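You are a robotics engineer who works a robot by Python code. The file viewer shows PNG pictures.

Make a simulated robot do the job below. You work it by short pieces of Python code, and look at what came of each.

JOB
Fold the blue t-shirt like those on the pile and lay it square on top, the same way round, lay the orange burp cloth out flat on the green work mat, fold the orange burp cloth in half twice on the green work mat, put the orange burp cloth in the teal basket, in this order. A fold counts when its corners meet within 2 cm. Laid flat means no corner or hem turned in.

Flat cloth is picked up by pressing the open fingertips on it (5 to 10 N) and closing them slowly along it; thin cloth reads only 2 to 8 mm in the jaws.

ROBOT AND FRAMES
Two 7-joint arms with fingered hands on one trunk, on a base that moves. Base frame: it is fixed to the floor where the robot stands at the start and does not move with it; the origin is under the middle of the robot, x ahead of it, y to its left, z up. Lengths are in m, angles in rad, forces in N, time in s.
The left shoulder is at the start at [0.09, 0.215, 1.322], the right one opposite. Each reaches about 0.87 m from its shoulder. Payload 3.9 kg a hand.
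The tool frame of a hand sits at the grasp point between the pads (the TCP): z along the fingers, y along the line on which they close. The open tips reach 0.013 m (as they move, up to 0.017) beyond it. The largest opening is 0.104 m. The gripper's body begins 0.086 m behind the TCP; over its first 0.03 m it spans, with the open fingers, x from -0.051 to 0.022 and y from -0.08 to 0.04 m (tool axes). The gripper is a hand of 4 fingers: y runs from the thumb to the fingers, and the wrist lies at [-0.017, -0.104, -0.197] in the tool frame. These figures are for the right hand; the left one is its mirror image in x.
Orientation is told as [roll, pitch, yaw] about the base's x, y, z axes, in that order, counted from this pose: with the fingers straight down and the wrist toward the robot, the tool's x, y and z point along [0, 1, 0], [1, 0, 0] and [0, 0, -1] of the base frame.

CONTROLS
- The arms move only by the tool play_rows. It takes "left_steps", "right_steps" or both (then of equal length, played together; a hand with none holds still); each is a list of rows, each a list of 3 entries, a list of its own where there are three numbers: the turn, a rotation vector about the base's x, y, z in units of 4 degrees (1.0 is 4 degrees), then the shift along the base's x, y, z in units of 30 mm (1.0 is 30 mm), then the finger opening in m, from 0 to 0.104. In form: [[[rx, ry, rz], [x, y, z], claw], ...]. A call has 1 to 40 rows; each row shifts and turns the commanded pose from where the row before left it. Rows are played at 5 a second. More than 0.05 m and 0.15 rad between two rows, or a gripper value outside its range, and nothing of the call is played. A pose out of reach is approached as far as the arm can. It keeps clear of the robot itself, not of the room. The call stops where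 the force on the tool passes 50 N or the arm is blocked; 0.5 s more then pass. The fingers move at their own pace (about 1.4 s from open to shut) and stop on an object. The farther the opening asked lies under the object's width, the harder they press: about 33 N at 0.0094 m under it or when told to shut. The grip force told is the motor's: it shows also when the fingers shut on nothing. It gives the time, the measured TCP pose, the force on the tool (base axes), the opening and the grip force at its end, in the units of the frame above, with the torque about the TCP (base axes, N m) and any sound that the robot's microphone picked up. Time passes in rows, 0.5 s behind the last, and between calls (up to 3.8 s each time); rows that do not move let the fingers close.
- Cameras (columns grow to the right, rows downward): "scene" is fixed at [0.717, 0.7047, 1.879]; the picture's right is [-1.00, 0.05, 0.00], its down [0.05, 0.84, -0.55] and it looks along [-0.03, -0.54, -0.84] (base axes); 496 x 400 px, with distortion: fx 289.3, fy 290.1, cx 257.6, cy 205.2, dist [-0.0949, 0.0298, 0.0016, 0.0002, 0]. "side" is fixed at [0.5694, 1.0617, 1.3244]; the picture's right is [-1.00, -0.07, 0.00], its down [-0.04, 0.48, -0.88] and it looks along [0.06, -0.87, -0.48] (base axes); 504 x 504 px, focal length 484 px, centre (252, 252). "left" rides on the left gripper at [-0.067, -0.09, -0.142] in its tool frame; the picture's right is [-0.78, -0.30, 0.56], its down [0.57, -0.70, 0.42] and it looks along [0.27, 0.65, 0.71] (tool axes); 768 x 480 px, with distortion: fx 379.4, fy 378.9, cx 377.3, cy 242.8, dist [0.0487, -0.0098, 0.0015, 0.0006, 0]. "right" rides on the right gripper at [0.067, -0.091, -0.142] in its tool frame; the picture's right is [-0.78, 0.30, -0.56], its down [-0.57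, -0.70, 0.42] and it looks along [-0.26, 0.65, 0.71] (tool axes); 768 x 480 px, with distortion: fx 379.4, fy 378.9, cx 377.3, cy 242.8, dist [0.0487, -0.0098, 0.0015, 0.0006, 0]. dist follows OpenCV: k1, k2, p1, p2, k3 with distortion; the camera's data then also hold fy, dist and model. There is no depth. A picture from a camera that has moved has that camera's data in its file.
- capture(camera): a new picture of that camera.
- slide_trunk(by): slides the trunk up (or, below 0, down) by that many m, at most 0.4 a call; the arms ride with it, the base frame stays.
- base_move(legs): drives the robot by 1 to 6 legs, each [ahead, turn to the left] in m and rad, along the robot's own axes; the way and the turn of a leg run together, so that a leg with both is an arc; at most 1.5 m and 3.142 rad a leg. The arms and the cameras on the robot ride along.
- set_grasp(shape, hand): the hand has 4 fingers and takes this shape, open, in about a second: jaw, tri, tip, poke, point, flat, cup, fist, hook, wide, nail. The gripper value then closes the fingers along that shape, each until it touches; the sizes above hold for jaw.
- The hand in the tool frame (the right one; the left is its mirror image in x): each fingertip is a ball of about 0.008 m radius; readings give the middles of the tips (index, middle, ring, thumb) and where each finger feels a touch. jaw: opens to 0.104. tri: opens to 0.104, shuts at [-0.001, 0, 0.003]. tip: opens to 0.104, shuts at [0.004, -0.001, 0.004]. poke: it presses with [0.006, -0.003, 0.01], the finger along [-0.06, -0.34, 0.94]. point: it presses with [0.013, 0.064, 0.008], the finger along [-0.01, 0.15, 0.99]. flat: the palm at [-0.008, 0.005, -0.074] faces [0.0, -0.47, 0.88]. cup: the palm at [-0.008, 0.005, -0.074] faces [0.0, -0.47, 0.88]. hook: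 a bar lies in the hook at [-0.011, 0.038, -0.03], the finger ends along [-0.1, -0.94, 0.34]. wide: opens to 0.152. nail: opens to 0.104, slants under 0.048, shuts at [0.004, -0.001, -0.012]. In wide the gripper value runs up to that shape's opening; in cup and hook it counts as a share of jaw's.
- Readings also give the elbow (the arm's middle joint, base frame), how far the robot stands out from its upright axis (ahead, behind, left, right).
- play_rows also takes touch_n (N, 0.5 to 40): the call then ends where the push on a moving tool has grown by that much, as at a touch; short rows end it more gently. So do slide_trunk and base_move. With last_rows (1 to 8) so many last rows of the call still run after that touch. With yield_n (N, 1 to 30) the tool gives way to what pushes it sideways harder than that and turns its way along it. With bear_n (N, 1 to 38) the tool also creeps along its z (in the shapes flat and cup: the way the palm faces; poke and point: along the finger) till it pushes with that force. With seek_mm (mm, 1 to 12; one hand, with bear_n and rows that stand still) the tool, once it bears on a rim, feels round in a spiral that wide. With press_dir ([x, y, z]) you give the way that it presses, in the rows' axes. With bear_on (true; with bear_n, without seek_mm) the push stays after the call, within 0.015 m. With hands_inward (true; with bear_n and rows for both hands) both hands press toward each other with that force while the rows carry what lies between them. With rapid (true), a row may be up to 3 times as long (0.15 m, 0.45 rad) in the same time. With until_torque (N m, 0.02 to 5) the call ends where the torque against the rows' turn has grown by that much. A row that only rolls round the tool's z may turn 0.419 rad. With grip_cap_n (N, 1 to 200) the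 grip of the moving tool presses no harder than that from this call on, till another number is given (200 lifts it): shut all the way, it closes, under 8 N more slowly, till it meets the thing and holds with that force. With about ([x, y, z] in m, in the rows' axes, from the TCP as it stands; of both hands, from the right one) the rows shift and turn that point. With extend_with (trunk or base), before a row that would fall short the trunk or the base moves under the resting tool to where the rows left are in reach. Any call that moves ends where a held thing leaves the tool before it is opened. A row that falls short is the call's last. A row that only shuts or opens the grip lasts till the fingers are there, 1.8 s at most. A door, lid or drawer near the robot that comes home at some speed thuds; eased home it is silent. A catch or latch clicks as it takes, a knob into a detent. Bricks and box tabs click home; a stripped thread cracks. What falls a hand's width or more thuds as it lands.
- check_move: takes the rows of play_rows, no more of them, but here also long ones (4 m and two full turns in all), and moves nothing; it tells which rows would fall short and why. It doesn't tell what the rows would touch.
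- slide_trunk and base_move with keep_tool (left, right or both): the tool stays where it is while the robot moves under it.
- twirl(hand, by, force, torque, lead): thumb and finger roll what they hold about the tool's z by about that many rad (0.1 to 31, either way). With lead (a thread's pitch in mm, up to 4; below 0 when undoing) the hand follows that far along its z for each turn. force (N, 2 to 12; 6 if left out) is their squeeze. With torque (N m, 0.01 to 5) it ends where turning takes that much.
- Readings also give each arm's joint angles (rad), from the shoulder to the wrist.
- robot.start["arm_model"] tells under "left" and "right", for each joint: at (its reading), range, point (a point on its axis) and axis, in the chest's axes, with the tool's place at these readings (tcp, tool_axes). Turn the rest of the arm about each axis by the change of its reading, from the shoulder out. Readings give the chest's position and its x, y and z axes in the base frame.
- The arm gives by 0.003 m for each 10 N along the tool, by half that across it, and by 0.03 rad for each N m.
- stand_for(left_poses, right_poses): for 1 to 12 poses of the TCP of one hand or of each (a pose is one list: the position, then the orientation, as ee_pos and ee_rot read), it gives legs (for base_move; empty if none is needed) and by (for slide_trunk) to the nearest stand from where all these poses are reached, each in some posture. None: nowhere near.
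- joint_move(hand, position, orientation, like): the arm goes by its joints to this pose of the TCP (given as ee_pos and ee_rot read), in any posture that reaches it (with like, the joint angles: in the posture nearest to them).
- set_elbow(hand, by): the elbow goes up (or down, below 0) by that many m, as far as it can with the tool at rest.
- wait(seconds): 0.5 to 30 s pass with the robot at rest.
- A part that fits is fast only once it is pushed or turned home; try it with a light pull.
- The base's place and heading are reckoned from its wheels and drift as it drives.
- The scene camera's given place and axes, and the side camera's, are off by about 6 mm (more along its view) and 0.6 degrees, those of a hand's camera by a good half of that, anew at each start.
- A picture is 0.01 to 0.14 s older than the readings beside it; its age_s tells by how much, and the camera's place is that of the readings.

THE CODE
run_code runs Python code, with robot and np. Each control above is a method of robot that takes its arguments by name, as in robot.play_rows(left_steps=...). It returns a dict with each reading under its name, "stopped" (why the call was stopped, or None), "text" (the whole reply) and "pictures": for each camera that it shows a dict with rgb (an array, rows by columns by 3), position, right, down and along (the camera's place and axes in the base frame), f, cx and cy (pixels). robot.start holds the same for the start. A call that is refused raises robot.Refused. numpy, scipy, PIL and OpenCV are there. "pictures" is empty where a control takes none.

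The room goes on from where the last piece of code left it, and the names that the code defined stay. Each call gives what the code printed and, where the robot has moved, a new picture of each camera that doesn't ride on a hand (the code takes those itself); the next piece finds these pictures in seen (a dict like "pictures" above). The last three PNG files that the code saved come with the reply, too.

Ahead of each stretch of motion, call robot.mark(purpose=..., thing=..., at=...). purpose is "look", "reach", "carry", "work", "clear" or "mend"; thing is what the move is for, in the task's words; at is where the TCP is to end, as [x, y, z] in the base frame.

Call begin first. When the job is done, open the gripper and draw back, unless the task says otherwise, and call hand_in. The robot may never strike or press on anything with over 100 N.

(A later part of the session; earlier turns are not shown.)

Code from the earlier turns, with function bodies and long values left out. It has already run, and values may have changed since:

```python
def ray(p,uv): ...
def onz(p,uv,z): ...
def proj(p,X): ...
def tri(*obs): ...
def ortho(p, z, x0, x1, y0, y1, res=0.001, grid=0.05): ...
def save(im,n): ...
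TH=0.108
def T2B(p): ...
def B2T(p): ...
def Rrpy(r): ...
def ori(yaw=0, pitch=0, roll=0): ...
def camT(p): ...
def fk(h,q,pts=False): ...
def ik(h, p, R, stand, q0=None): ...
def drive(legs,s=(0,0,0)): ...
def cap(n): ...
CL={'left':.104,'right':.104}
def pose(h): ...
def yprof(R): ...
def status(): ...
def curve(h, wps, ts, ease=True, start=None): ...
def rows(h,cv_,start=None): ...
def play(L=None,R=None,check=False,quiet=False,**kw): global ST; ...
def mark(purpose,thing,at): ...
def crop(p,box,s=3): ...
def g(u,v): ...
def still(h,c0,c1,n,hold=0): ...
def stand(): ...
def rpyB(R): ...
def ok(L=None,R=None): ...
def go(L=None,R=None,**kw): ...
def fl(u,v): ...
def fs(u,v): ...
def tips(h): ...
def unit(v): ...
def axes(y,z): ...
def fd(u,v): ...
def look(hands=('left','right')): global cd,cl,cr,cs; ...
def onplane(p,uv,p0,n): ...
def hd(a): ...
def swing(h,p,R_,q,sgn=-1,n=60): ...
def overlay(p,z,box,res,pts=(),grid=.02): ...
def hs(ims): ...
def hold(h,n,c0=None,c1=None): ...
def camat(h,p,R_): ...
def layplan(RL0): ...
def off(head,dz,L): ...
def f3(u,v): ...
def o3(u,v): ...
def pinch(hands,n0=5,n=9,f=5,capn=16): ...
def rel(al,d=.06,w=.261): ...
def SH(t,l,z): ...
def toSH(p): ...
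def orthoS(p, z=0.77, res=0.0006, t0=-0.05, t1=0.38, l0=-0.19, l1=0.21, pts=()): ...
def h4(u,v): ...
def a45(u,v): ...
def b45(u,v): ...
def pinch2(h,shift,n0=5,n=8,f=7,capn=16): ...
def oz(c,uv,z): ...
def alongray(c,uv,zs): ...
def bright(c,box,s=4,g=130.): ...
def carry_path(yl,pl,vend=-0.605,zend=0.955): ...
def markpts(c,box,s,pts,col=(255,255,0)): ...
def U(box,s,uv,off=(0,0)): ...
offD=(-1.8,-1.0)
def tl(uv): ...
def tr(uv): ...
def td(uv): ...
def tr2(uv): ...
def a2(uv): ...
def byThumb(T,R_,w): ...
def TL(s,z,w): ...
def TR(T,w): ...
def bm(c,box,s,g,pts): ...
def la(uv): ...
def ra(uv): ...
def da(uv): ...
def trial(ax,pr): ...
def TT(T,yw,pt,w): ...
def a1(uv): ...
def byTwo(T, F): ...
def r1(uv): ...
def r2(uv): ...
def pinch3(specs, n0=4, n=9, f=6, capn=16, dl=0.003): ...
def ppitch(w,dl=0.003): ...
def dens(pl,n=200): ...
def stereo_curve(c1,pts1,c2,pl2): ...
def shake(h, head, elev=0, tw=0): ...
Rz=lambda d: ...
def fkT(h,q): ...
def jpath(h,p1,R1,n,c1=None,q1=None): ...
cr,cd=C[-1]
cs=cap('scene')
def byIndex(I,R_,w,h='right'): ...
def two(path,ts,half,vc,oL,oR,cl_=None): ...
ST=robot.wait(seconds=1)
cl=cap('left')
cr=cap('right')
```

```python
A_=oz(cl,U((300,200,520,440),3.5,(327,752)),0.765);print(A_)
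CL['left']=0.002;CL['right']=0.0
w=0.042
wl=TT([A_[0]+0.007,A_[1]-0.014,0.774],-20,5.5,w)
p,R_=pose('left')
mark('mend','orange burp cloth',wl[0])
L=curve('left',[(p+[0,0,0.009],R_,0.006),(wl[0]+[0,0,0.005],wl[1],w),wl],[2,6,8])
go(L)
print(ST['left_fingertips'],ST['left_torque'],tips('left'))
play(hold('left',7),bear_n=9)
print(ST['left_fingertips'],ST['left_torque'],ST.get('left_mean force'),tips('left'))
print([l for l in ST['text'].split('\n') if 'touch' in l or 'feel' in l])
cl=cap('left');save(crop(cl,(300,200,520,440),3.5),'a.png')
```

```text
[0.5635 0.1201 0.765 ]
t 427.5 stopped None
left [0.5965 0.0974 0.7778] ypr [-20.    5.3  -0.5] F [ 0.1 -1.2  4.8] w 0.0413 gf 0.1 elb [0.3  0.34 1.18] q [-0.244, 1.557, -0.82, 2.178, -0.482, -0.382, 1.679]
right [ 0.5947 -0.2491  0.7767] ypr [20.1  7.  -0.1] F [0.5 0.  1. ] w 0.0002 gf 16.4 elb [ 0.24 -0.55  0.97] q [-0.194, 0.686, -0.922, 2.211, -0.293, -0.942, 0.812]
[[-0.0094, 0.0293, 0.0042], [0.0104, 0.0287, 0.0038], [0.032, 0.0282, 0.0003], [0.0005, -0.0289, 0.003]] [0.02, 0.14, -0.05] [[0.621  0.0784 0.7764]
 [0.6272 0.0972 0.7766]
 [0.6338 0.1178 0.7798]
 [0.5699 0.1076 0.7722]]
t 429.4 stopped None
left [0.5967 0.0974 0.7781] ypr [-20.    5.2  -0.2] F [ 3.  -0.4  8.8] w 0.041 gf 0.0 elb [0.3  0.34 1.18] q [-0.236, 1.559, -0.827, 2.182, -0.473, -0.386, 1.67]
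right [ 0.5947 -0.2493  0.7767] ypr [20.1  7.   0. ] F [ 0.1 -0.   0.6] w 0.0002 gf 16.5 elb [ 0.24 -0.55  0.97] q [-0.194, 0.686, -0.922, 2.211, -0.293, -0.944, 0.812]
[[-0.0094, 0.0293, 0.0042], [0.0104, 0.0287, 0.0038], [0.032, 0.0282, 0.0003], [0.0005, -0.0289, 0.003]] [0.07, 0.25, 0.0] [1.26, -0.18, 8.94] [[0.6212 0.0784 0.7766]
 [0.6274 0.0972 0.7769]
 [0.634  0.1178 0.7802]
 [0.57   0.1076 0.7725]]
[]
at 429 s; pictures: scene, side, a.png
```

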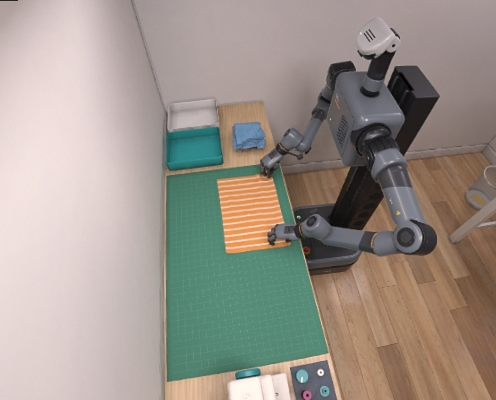

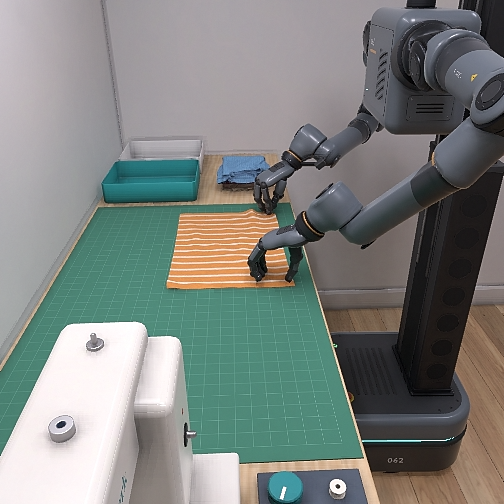

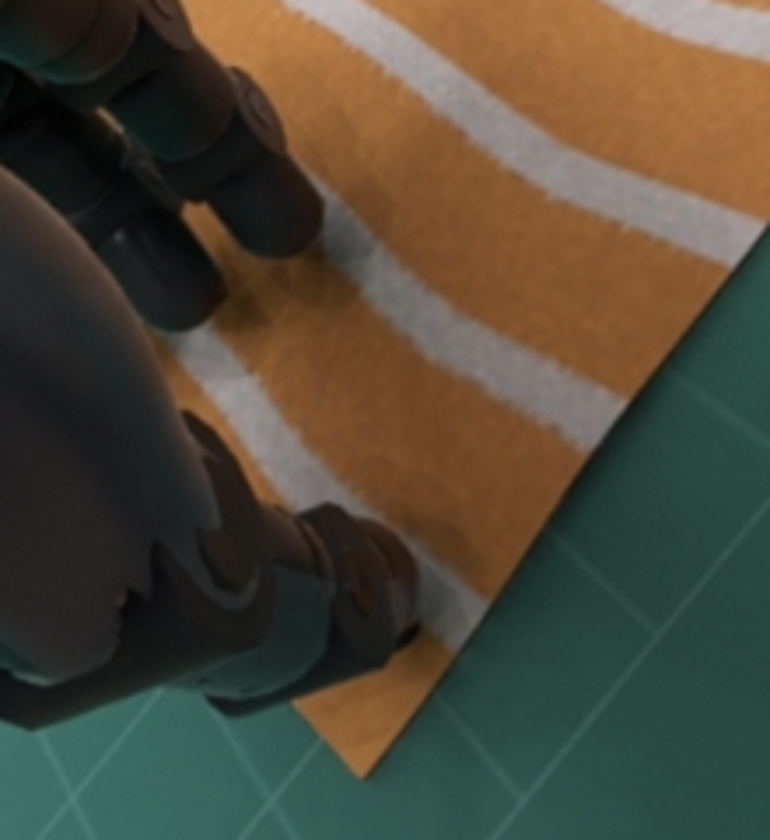

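```python
def share(h):
    tq=Rz(-np.degrees(TH))@np.array(ST[h+'_torque']);p,R_=pose(h);F=Rz(-np.degrees(TH))@np.array(ST.get(h+'_mean force') or ST[h+'_force'])
    y=unit(R_[:,1]*[1,1,0]);ax=np.cross(y,[0,0,1.])
    t=np.array(tips(h));zc=0.764-p[2]
    arm=(tq@ax+zc*(F@y))/max(F[2],.5)
    print(h,'F',F.round(1),'centre of load along y',round(arm,4),'thumb',round((t[3]-p)@y,4),'index',round((t[0]-p)@y,4),'z',t[:,2])
share('left')
T0=np.array(tips('left'))[3]
wl=TT([T0[0],T0[1],T0[2]+0.0008],-20,1.6,w)
L=curve('left',[(wl[0],wl[1],w)],[3]);L+=[L[-1]]*4
play(L,bear_n=6)
share('left');print(ST['left_fingertips'])
```

```text
left F [ 1.2 -0.3  8.9] centre of load along y -0.031 thumb -0.0285 index 0.0296 z [0.7766 0.7769 0.7802 0.7725]
t 431.3 stopped None
left [0.5966 0.0973 0.7747] ypr [-19.9   1.7   0.1] F [-0.2  0.4  6.9] w 0.0333 gf 0.0 elb [0.31 0.34 1.18] q [-0.112, 1.585, -0.944, 2.215, -0.302, -0.431, 1.55]
right [ 0.5944 -0.2491  0.7769] ypr [20.1  7.  -0.1] F [-0.7  1.3  0.6] w 0.0002 gf 15.6 elb [ 0.24 -0.56  0.97] q [-0.194, 0.688, -0.922, 2.211, -0.293, -0.942, 0.812]
left F [-0.6  0.2  5.8] centre of load along y -0.0362 thumb -0.0244 index 0.0231 z [0.7711 0.772  0.7751 0.7701]
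[[-0.0094, 0.023, 0.0043], [0.0107, 0.0238, 0.0034], [0.031, 0.0191, 0.0002], [0.0002, -0.0245, 0.0039]]
at 431 s; pictures: scene, side
```

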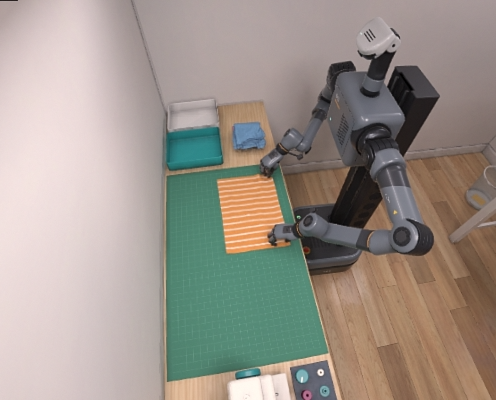

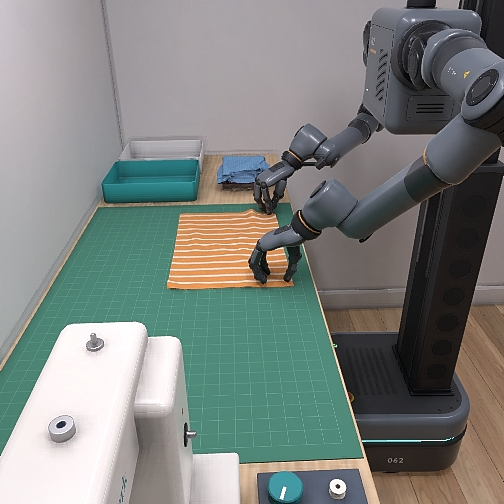

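```python
print(w,CL,[x[2] for x in L],rows('left',L)[:3]);print(ST['text'])
cl=cap('left');cd=cap('side');save(crop(cl,(300,200,520,440),3.5),'a.png');save(bright(cd,(240,245,310,295),14,200),'b.png')
```

```text
0.042 {'left': np.float64(0.042), 'right': 0.0} [np.float64(0.042), np.float64(0.042), np.float64(0.042), np.float64(0.042), np.float64(0.042), np.float64(0.042), np.float64(0.042)] [[[-0.20706772742036128, -0.6077219417031298, -0.03220343468160123], [0.00790458159882967, 0.006535627542330126, 0.09598993510852769], 0.042], [[0.1305853580355208, 0.41585798702239646, 0.0011856922525744645], [0.008489461064492585, 0.005947117816709147, -0.03220916813178043], 0.042], [[0.07031519278835711, 0.22392353147359834, 0.0006384496744639975], [0.004571248265493201, 0.003202294208996714, -0.01734339822480428], 0.042]]
clock: 431.3
left_ee_pos: [0.5826, 0.161, 0.7747]
left_ee_rot: [0.001, -0.03, -0.239]
left_force: [-0.2, 0.4, 6.9]
left_mean force: [-0.61, 0.15, 5.78]
left_torque: [0.05, 0.21, 0.01]
left_grip_width: 0.0333
left_gripper_force: 0.0
left_shape: jaw
left_fingertips: [[-0.0094, 0.023, 0.0043], [0.0107, 0.0238, 0.0034], [0.031, 0.0191, 0.0002], [0.0002, -0.0245, 0.0039]]
left_joint angles: [-0.112, 1.585, -0.944, 2.215, -0.302, -0.431, 1.55]
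left_elbow: [0.2679, 0.3724, 1.1848]
right_ee_pos: [0.6178, -0.1836, 0.7769]
right_ee_rot: [-0.001, -0.122, 0.458]
right_force: [-0.8, 1.2, 0.6]
right_mean force: [0.31, -0.02, 0.1]
right_torque: [-0.01, 0.02, 0.02]
right_grip_width: 0.0002
right_gripper_force: 15.6
right_shape: jaw
right_fingertips: [[0.0069, -0.0008, 0.0032], [-0.0117, 0.001, 0.0037], [-0.0285, 0.001, 0.0], [-0.0012, -0.0054, 0.0039]]
right_joint angles: [-0.194, 0.688, -0.922, 2.211, -0.293, -0.942, 0.812]
right_elbow: [0.2979, -0.5265, 0.9677]
left joints allow a turn about the tool's z of: [5.411, -1.745]
trunk travel left (down, up): [-0.659, 0.281]
robot x, y, heading: [0.2386, -0.145, 0.077]
stands out: [0.434, 0.241, 0.58, 0.465]
chest position: [0.2358, -0.1437, 1.2064]
chest axes: [[0.997, 0.0778, 0.0006], [-0.0778, 0.997, 0.0004], [-0.0006, -0.0004, 1.0]]
at 432 s; pictures: a.png, b.png
```

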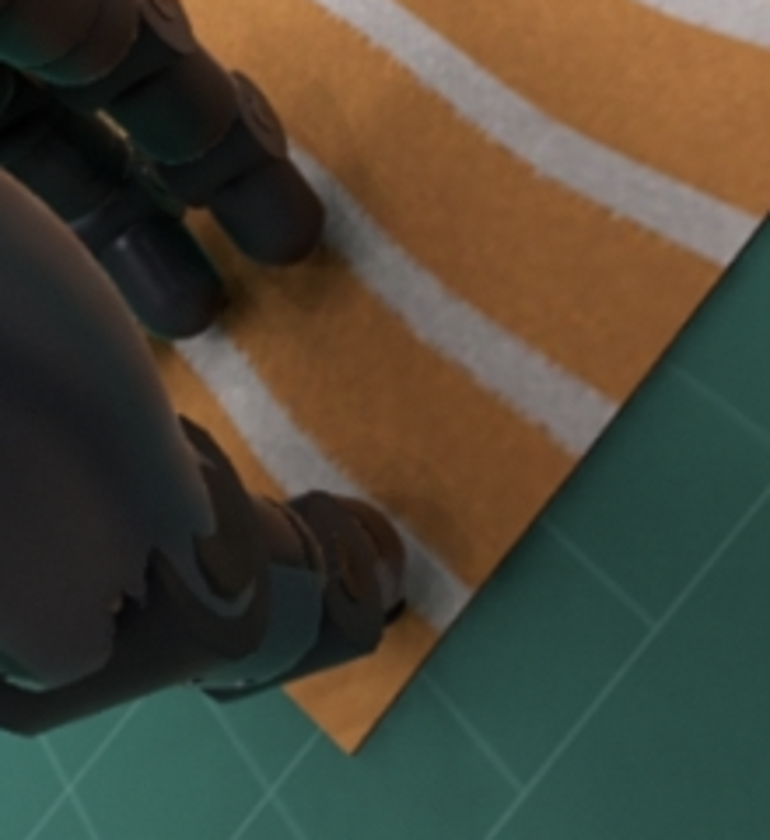

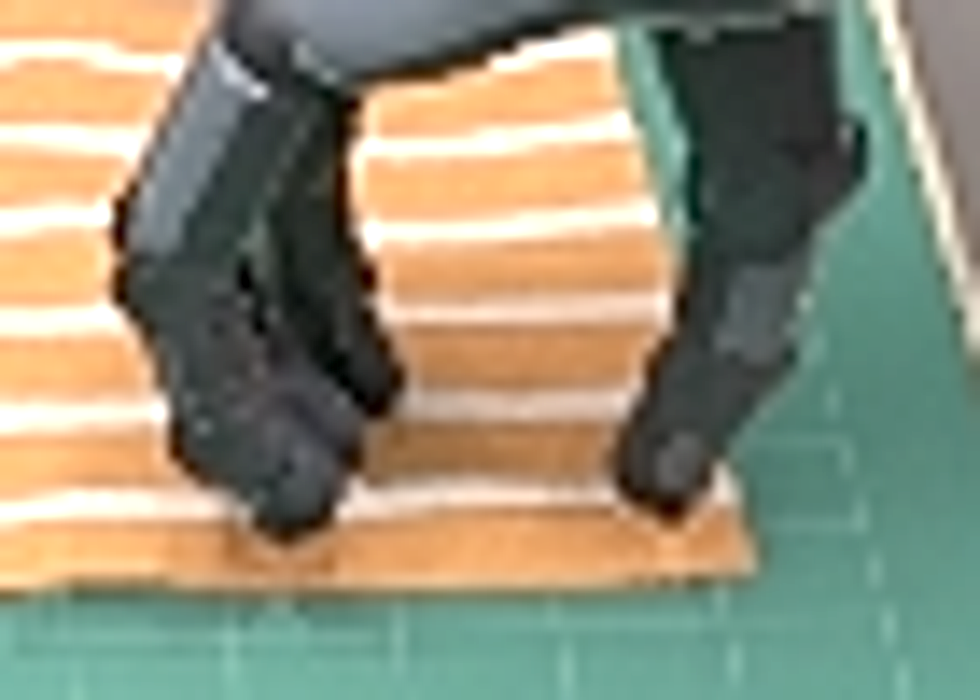

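```python
cr=cap('right');cs=cap('scene')
save(hs([cl['rgb'],cr['rgb']]),'a.png')
def byFing(Fp,R_,w): return np.array(Fp)-R_@np.array([0,w/2+0.008,0.004])
def FF(Fp,yw,pt,w): R_=ori(yw,pt);return (byFing(Fp,R_,w),R_,w)
for yw in (20,35):
    L=curve('left',[FF([0.607,0.09,0.776],-yw,-1.5,0.06),FF([0.538,0.09,0.772],-yw,-1.5,0.06),TT([0.48,0.10,0.746],-yw,25,0.055),TT([0.507,0.10,0.748],-yw,30,0.04),TT([0.515,0.10,0.78],-yw,30,0.0),([0.60,0.10,0.86],ori(-yw,20),0),([0.76,0.10,0.79],ori(-10,-15),0)],[4,10,16,19,23,30,38])
    R=curve('right',[FF([0.607,-0.24,0.776],yw,-1.5,0.06),FF([0.538,-0.24,0.772],yw,-1.5,0.06),TT([0.48,-0.25,0.746],yw,25,0.055),TT([0.507,-0.25,0.748],yw,30,0.04),TT([0.515,-0.25,0.78],yw,30,0.0),([0.60,-0.25,0.86],ori(yw,20),0),([0.76,-0.25,0.79],ori(10,-15),0)],[4,10,16,19,23,30,38])
    print(yw,ok(L,R))
```

```text
20 True
35 True
at 432 s; pictures: scene, side, a.png
```

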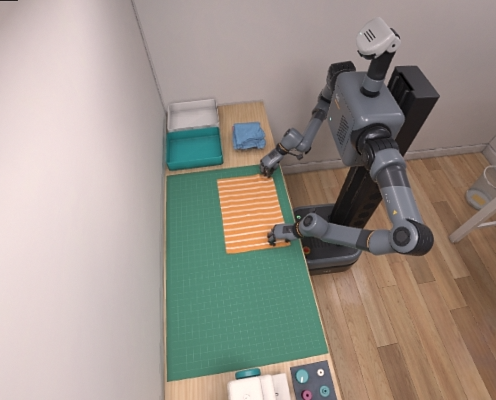

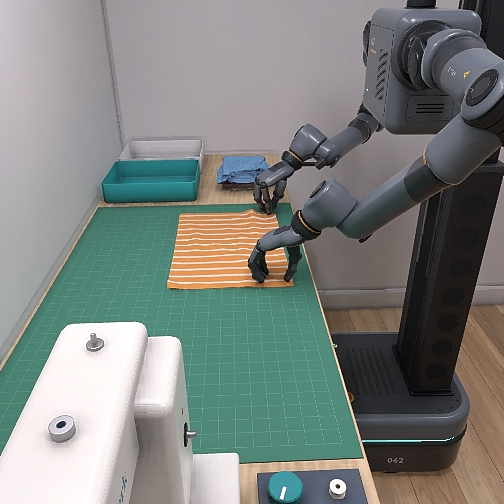

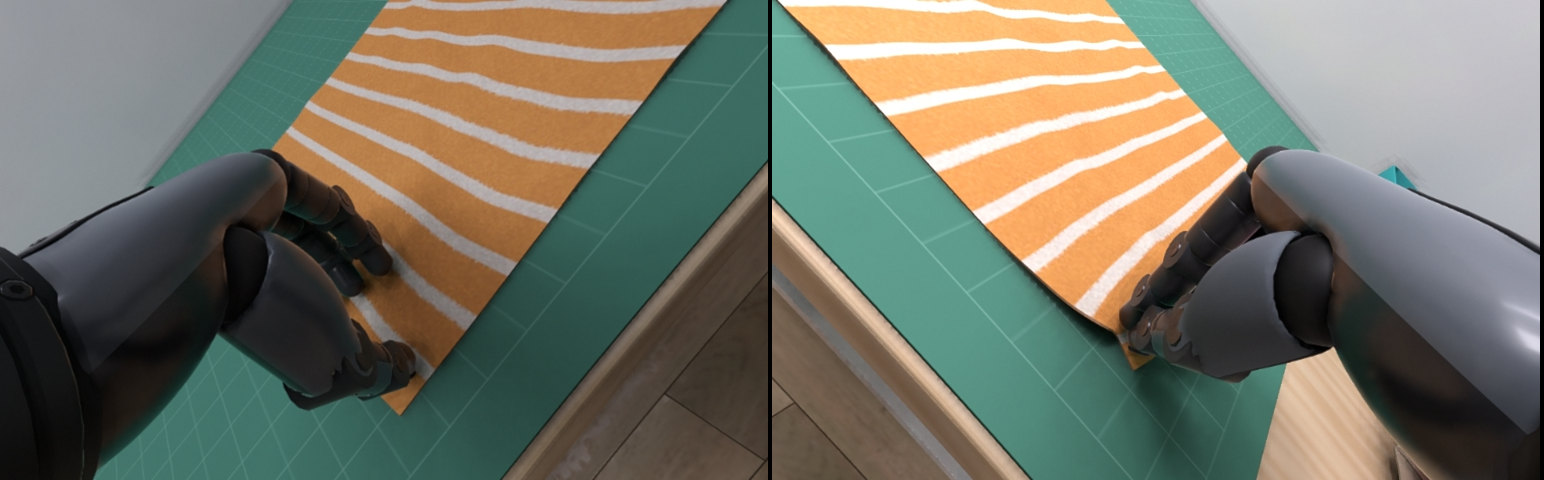

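```python
print(cl['position'],cr['position'])
save(hs([ortho(cl,0.762,0.49,0.58,0.0,0.13,0.00015,0.01),ortho(cr,0.762,0.49,0.58,-0.28,-0.15,0.00015,0.01)]),'a.png')
```

```text
[0.4857 0.0657 0.9128] [ 0.4708 -0.2222  0.9066]
at 432 s; pictures: a.png
```

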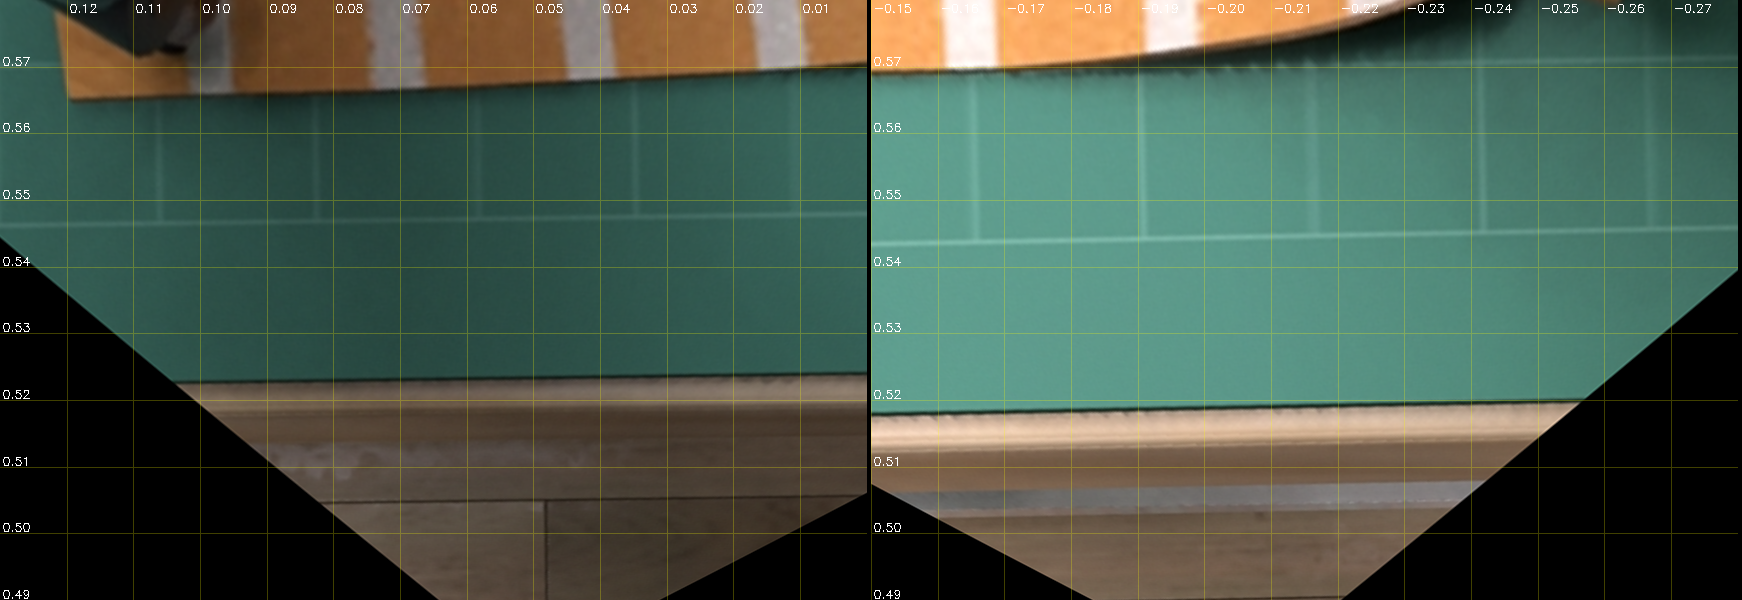

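```python
w=0.06
mark('mend','orange burp cloth',[0.50,-0.075,0.777])
pl,Rl=pose('left');pr,Rr=pose('right')
L=curve('left',[(pl+[0,0,0.008],Rl,0.042),FF([0.607,0.087,0.782],-20,-2,w),FF([0.607,0.087,0.7735],-20,-2,w)],[2,7,9])
R=curve('right',[(pr+[0,0,0.008],Rr,0.005),FF([0.615,-0.237,0.783],20,-2,w),FF([0.615,-0.237,0.7735],20,-2,w)],[2,7,9])
go(L,R)
pl,Rl=pose('left');pr,Rr=pose('right')
s_=[0.5*(1-np.cos(np.pi*k/11)) for k in range(1,12)]
L=hold('left',4)+[(pl+np.array([-0.070,0.002,0])*s,Rl,w) for s in s_]
R=hold('right',4)+[(pr+np.array([-0.081,-0.002,0])*s,Rr,w) for s in s_]
play(L,R,bear_n=3)
print(tips('left'),tips('right'))
look()
save(hs([cl['rgb'],cr['rgb']]),'a.png');save(hs([overlay(cs,0.765,(0.46,0.84,-0.32,0.16),0.0006,grid=.05),overlay(cd,0.765,(0.46,0.84,-0.32,0.16),0.0006,grid=.05)]),'b.png')
save(hs([overlay(cl,0.763,(0.46,0.58,0.0,0.15),0.0002,grid=.01),overlay(cr,0.763,(0.46,0.58,-0.30,-0.15),0.0002,grid=.01)]),'c.png')
```

```text
t 433.8 stopped None
left [0.5717 0.1014 0.7769] ypr [-19.9  -2.    0. ] F [ 0.2 -0.8  1.5] w 0.0607 gf 0.1 elb [0.31 0.34 1.2 ] q [-0.129, 1.649, -0.967, 2.279, -0.25, -0.457, 1.525]
right [ 0.5806 -0.2497  0.7801] ypr [19.9 -1.9 -0.1] F [0.8 0.5 0.4] w 0.058 gf 0.2 elb [ 0.26 -0.55  0.97] q [-0.124, 0.674, -0.934, 2.26, -0.124, -1.152, 0.744]
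t 437.3 stopped None
left [0.5019 0.1022 0.7761] ypr [-19.9  -1.8   0.1] F [ 0.6 -0.2  0.8] w 0.061 gf 0.1 elb [0.29 0.34 1.23] q [-0.456, 1.744, -0.817, 2.32, -0.674, -0.461, 1.88]
right [ 0.4993 -0.2533  0.7763] ypr [20.  -1.7 -0.3] F [ 0.4 -0.7  3.6] w 0.0599 gf 0.0 elb [ 0.19 -0.57  0.99] q [-0.361, 0.752, -1.018, 2.368, -0.375, -1.084, 0.808]
[[0.5331 0.0794 0.7703]
 [0.5405 0.0999 0.7704]
 [0.5494 0.1204 0.7753]
 [0.4664 0.1151 0.7742]] [[ 0.5302 -0.2308  0.7715]
 [ 0.5375 -0.2506  0.7714]
 [ 0.5461 -0.2711  0.7758]
 [ 0.4618 -0.2666  0.775 ]]
at 437 s; pictures: scene, side, a.png, b.png, c.png
```

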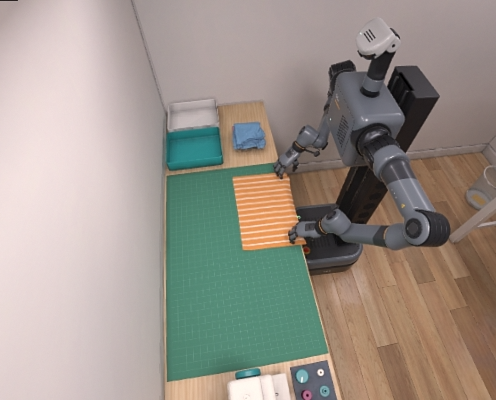

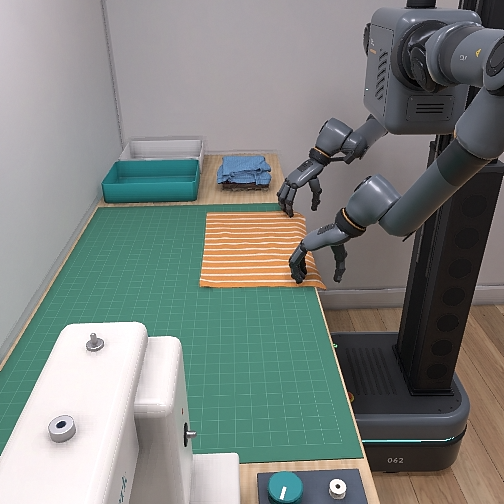

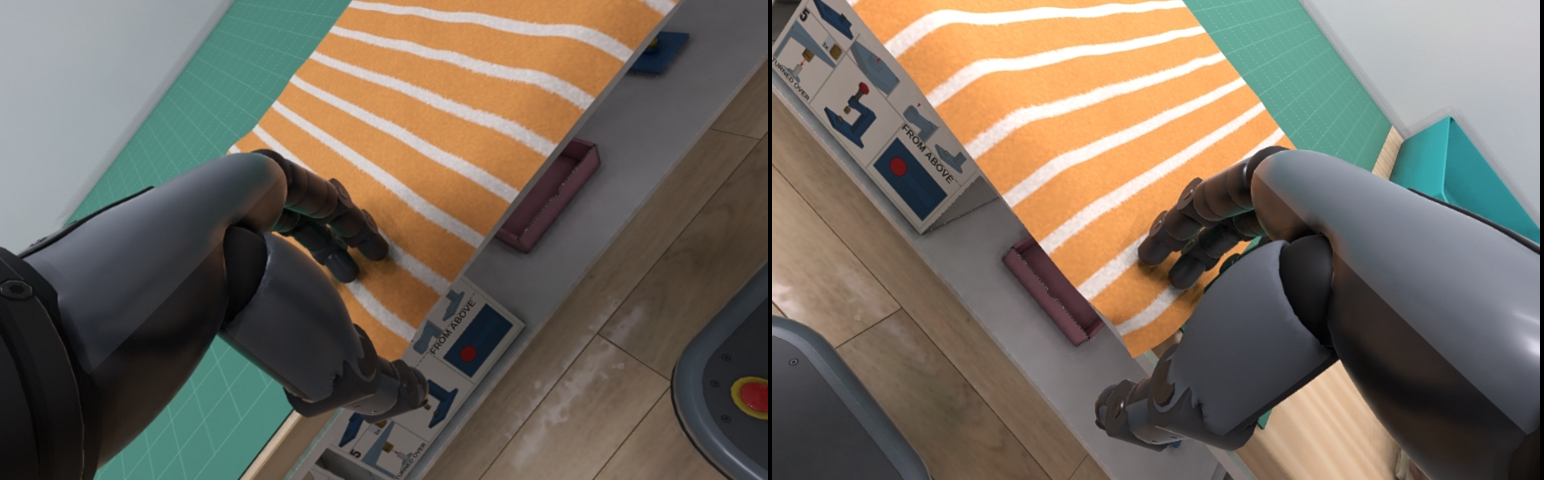

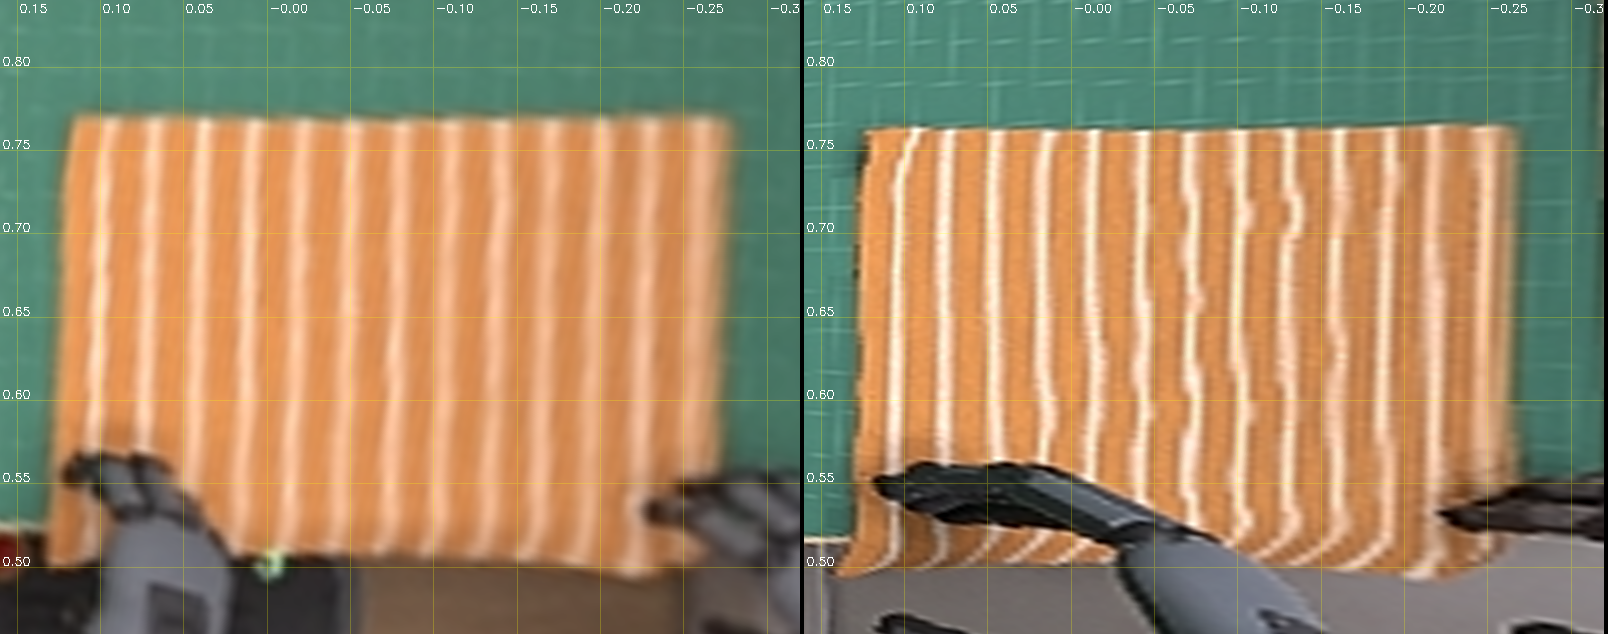

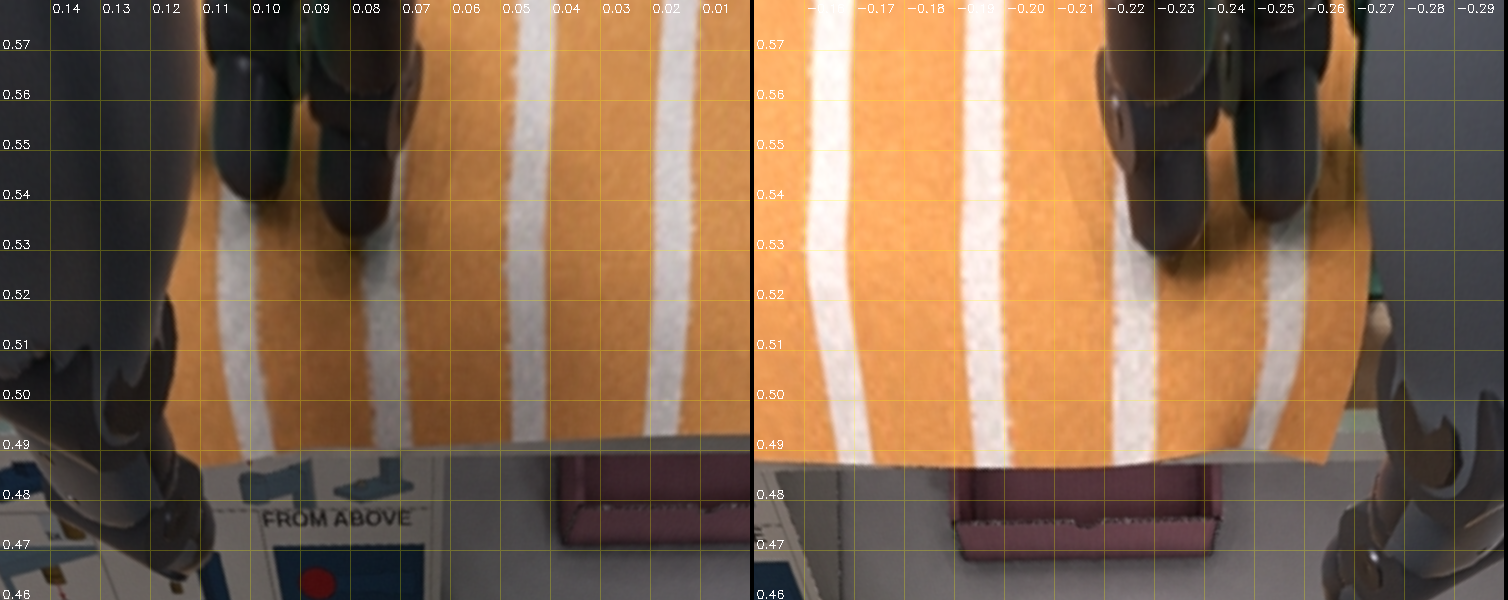

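```python
ds=[cap('side') for i in range(4)];m=dict(ds[0]);m['rgb']=np.mean([d['rgb'] for d in ds],0).astype(np.uint8);cd=m
b1=(295,265,345,300);b2=(280,200,325,235)
save(hs([bright(cd,b1,20,220),bright(cd,b2,20,220)]),'a.png')
save(hs([crop(cl,(360,250,500,390),5),crop(cr,(260,240,400,380),5)]),'b.png')
def cand(c,uv,zs=(0.763,0.755,0.747,0.739)): return np.array([oz(c,np.array(uv,float),z) for z in zs])
for c,uv,b in [(cl,(411,338),b1),(cl,(443,291),b1),(cr,(345,332),b2),(cr,(360,357),b2),(cr,(313,297),b2)]:
    X=cand(c,uv);print(X.round(3).tolist(),((proj(cd,X)-offD-np.array(b[:2])+.5)*20).round().tolist())
```

```text
[[0.489, 0.1, 0.763], [0.493, 0.101, 0.755], [0.498, 0.103, 0.747], [0.503, 0.105, 0.739]] [[649.0, 308.0], [604.0, 379.0], [559.0, 449.0], [515.0, 519.0]]
[[0.491, 0.073, 0.763], [0.496, 0.073, 0.755], [0.501, 0.074, 0.747], [0.505, 0.074, 0.739]] [[587.0, 183.0], [540.0, 246.0], [494.0, 309.0], [448.0, 371.0]]
[[0.49, -0.25, 0.763], [0.494, -0.252, 0.755], [0.499, -0.253, 0.747], [0.504, -0.255, 0.739]] [[527.0, 297.0], [489.0, 344.0], [452.0, 392.0], [414.0, 439.0]]
[[0.487, -0.264, 0.763], [0.492, -0.266, 0.755], [0.497, -0.268, 0.747], [0.501, -0.27, 0.739]] [[530.0, 258.0], [492.0, 303.0], [455.0, 348.0], [418.0, 393.0]]
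[[0.488, -0.228, 0.763], [0.493, -0.228, 0.755], [0.497, -0.229, 0.747], [0.502, -0.229, 0.739]] [[560.0, 363.0], [523.0, 415.0], [486.0, 466.0], [449.0, 517.0]]
at 437 s; pictures: a.png, b.png
```

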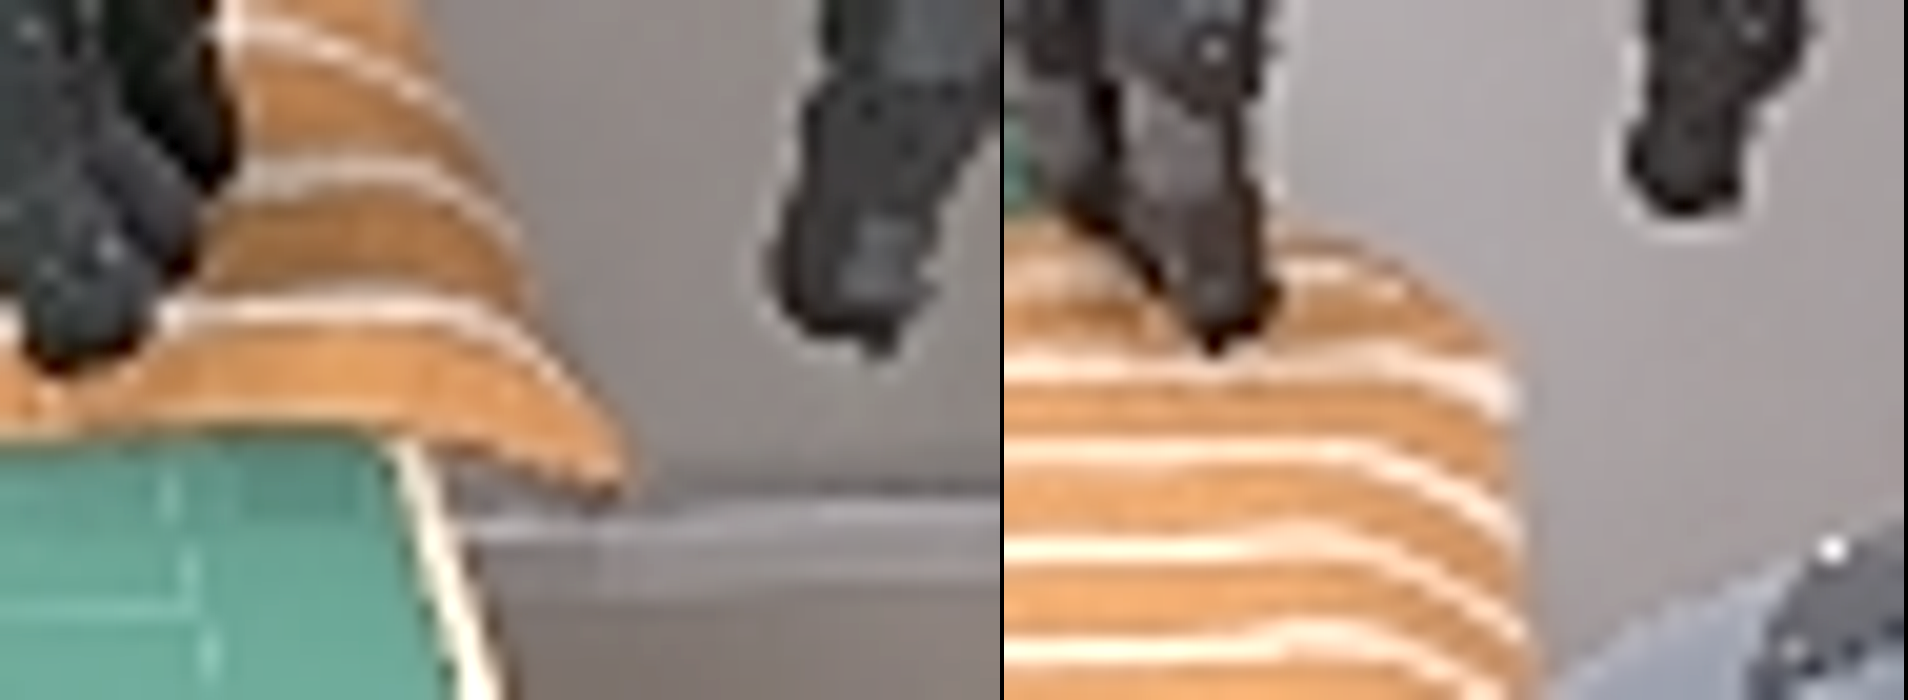

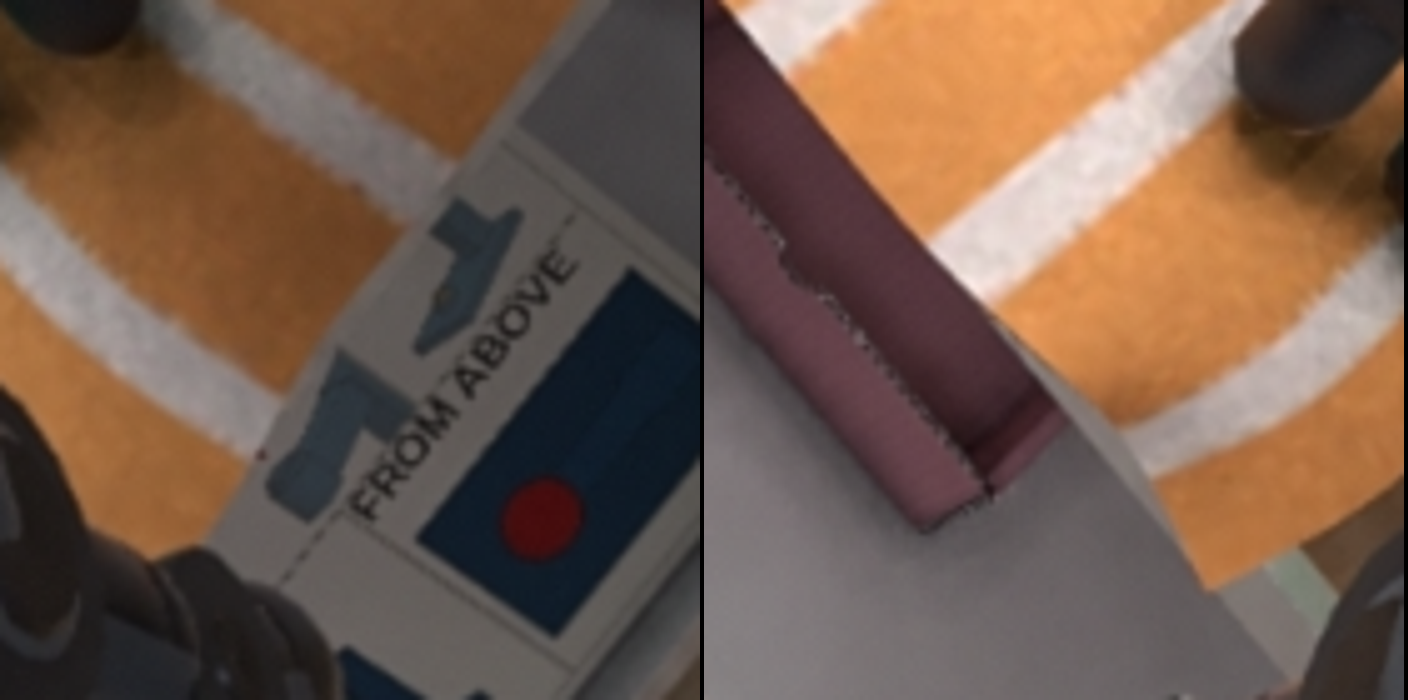

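```python
w=0.056
mark('reach','orange burp cloth',[0.53,-0.075,0.757])
L=curve('left',[TT([0.468,0.114,0.765],-20,12,0.06),TT([0.479,0.110,0.735],-20,36,w),TT([0.507,0.102,0.736],-20,36,w)],[3,8,12])
R=curve('right',[TT([0.464,-0.263,0.765],20,12,0.06),TT([0.476,-0.257,0.734],20,36,w),TT([0.5035,-0.249,0.735],20,36,w)],[3,8,12])
for cv in (L,R): print(np.round([(p+R_@[0,c/2+0.008,0.004])[2] for p,R_,c in cv],3))
go(L,R)
print(tips('left'),tips('right'))
look()
save(hs([crop(cl,(280,180,560,440),3),crop(cr,(208,180,488,440),3)]),'a.png');save(crop(cd,(270,180,370,320),7),'b.png')
```

```text
[0.772 0.776 0.779 0.78  0.78  0.778 0.777 0.776 0.776 0.776 0.777 0.777]
[0.773 0.776 0.779 0.78  0.779 0.778 0.776 0.775 0.775 0.775 0.776 0.776]
t 440.4 stopped None
left [0.5318 0.0917 0.7586] ypr [-20.3  36.    0.3] F [-0.5 -0.  -0.7] w 0.0569 gf 0.1 elb [0.24 0.33 1.14] q [-0.527, 1.368, -0.738, 1.894, -1.946, -0.768, 2.836]
right [ 0.5296 -0.2389  0.7582] ypr [19.8 35.7  0.6] F [0.1 1.  0.7] w 0.0567 gf 0.0 elb [ 0.15 -0.55  1.01] q [-0.536, 0.73, -0.789, 1.937, -1.885, -0.454, 2.168]
['left_touch: [-, -, -, [0.0019, -0.0326, 0.0065]]']
[[0.5587 0.0714 0.7764]
 [0.564  0.091  0.7764]
 [0.57   0.1125 0.7801]
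 [0.5049 0.1018 0.7339]] [[ 0.5555 -0.2187  0.7759]
 [ 0.5628 -0.2387  0.776 ]
 [ 0.5689 -0.2598  0.7796]
 [ 0.5032 -0.2486  0.7345]]
at 440 s; pictures: scene, side, a.png, b.png
```

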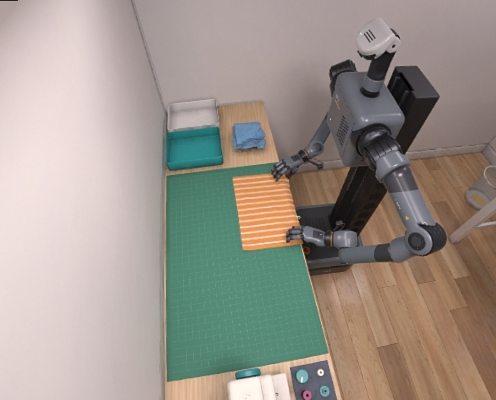

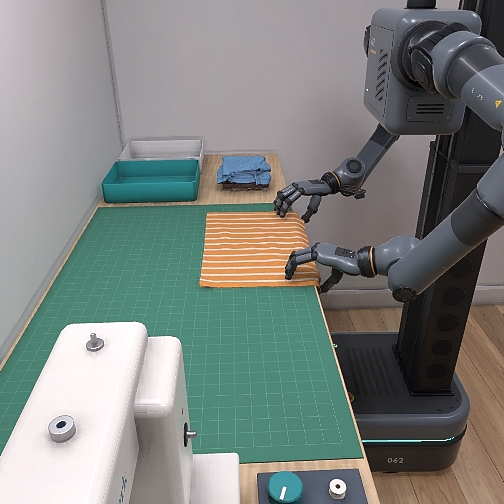

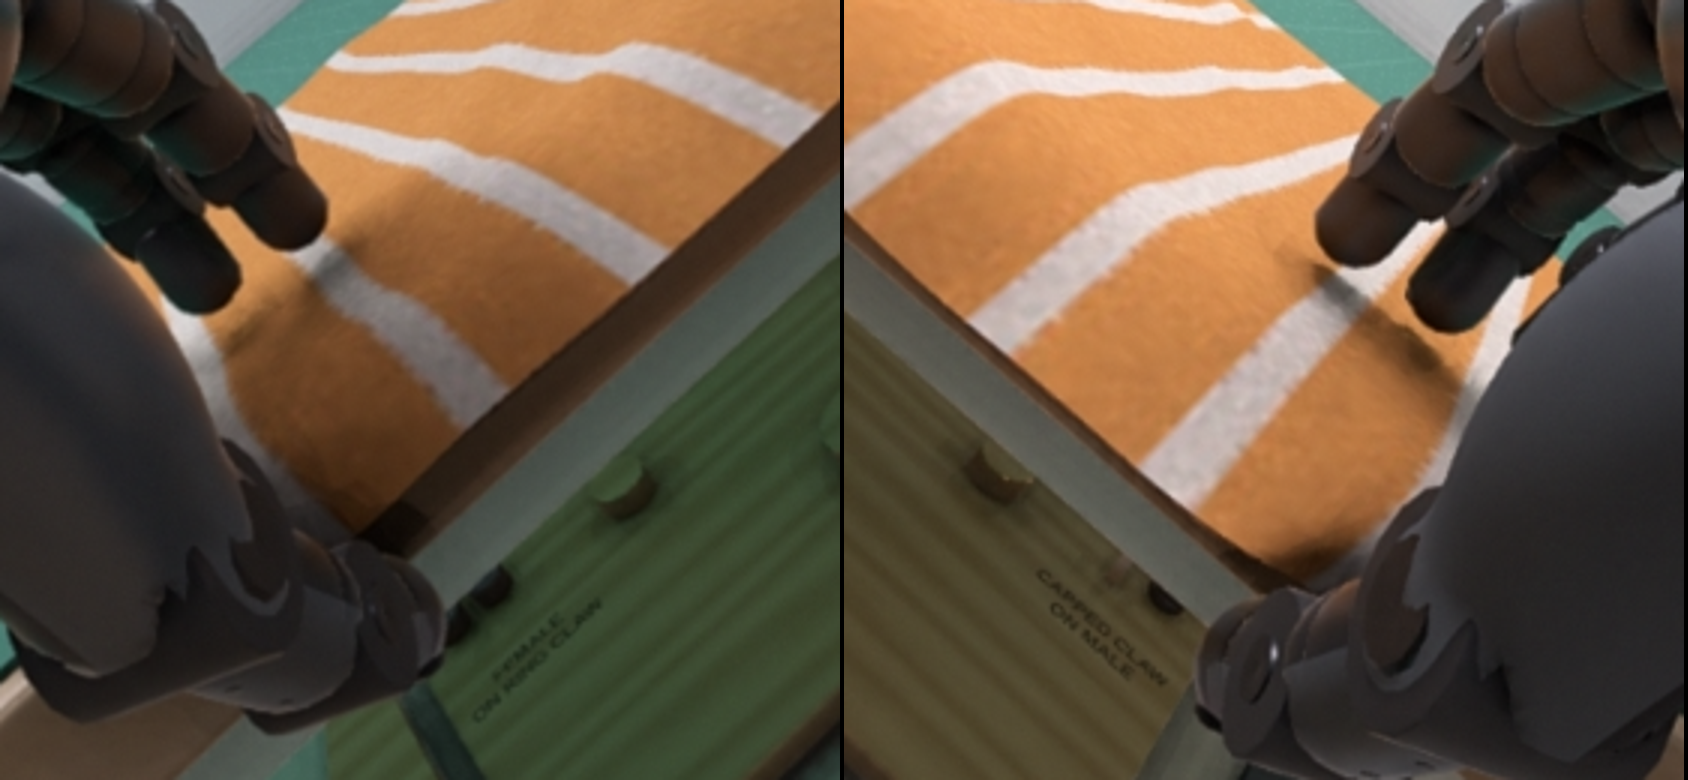

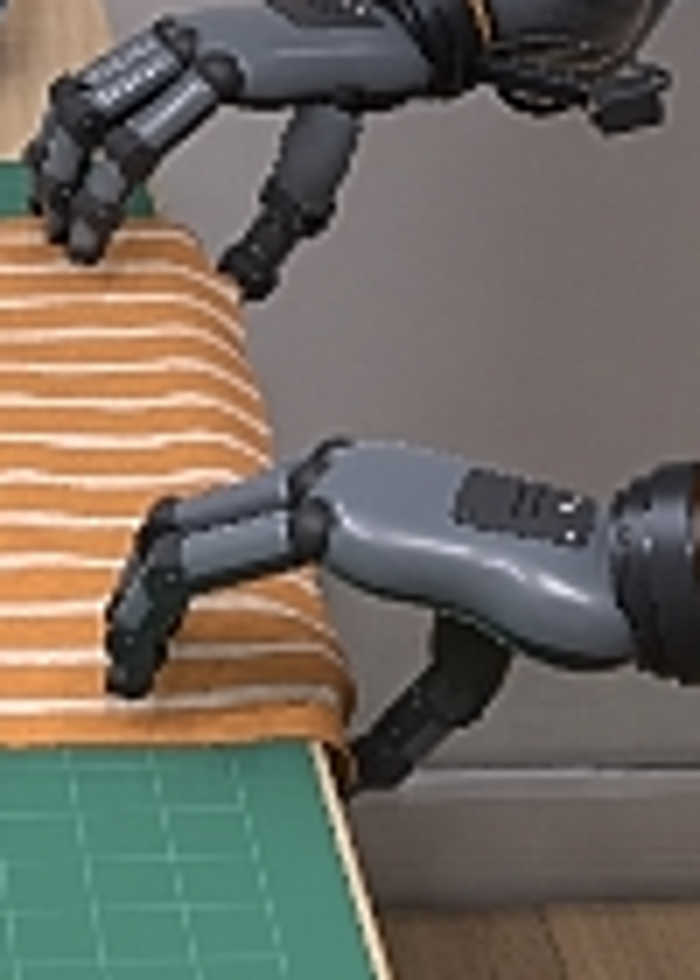

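```python
ds=[cap('side') for i in range(4)];m=dict(ds[0]);m['rgb']=np.mean([d['rgb'] for d in ds],0).astype(np.uint8);cd=m
b1=(300,268,345,303);b2=(280,198,325,233)
save(hs([bright(cd,b1,20,150),bright(cd,b2,20,150)]),'a.png')
save(hs([bright(cl,(340,280,480,420),6,110),bright(cr,(288,290,428,430),6,110)]),'b.png')
print(cl['position'],cr['position'])
for h,b in (('left',b1),('right',b2)): print(((proj(cd,np.array(tips(h))[3:])-offD-np.array(b[:2])+.5)*20).round())
for c,uv,b in [(cl,U((280,180,560,440),3,(490,408)),b1),(cl,U((280,180,560,440),3,(352,530)),b1),(cr,U((208,180,488,440),3,(1170-844,490)),b2),(cr,U((208,180,488,440),3,(1320-844,583)),b2)]:
    X=cand(c,uv,(0.755,0.748,0.741,0.734));print(X.round(3).tolist(),((proj(cd,X)-offD-np.array(b[:2])+.5)*20).round().tolist())
```

```text
[0.3617 0.0838 0.8199] [ 0.3601 -0.2301  0.821 ]
[[387. 484.]]
[[423. 526.]]
[[0.496, 0.072, 0.755], [0.51, 0.071, 0.748], [0.524, 0.069, 0.741], [0.539, 0.068, 0.734]] [[441.0, 179.0], [308.0, 228.0], [175.0, 277.0], [44.0, 326.0]]
[[0.496, 0.095, 0.755], [0.51, 0.096, 0.748], [0.525, 0.097, 0.741], [0.539, 0.099, 0.734]] [[470.0, 289.0], [337.0, 351.0], [205.0, 412.0], [73.0, 474.0]]
[[0.48, -0.226, 0.755], [0.493, -0.226, 0.748], [0.506, -0.225, 0.741], [0.519, -0.225, 0.734]] [[612.0, 459.0], [519.0, 507.0], [426.0, 555.0], [333.0, 603.0]]
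[[0.488, -0.247, 0.755], [0.501, -0.249, 0.748], [0.515, -0.25, 0.741], [0.528, -0.252, 0.734]] [[541.0, 398.0], [442.0, 440.0], [344.0, 480.0], [246.0, 521.0]]
at 440 s; pictures: a.png, b.png
```

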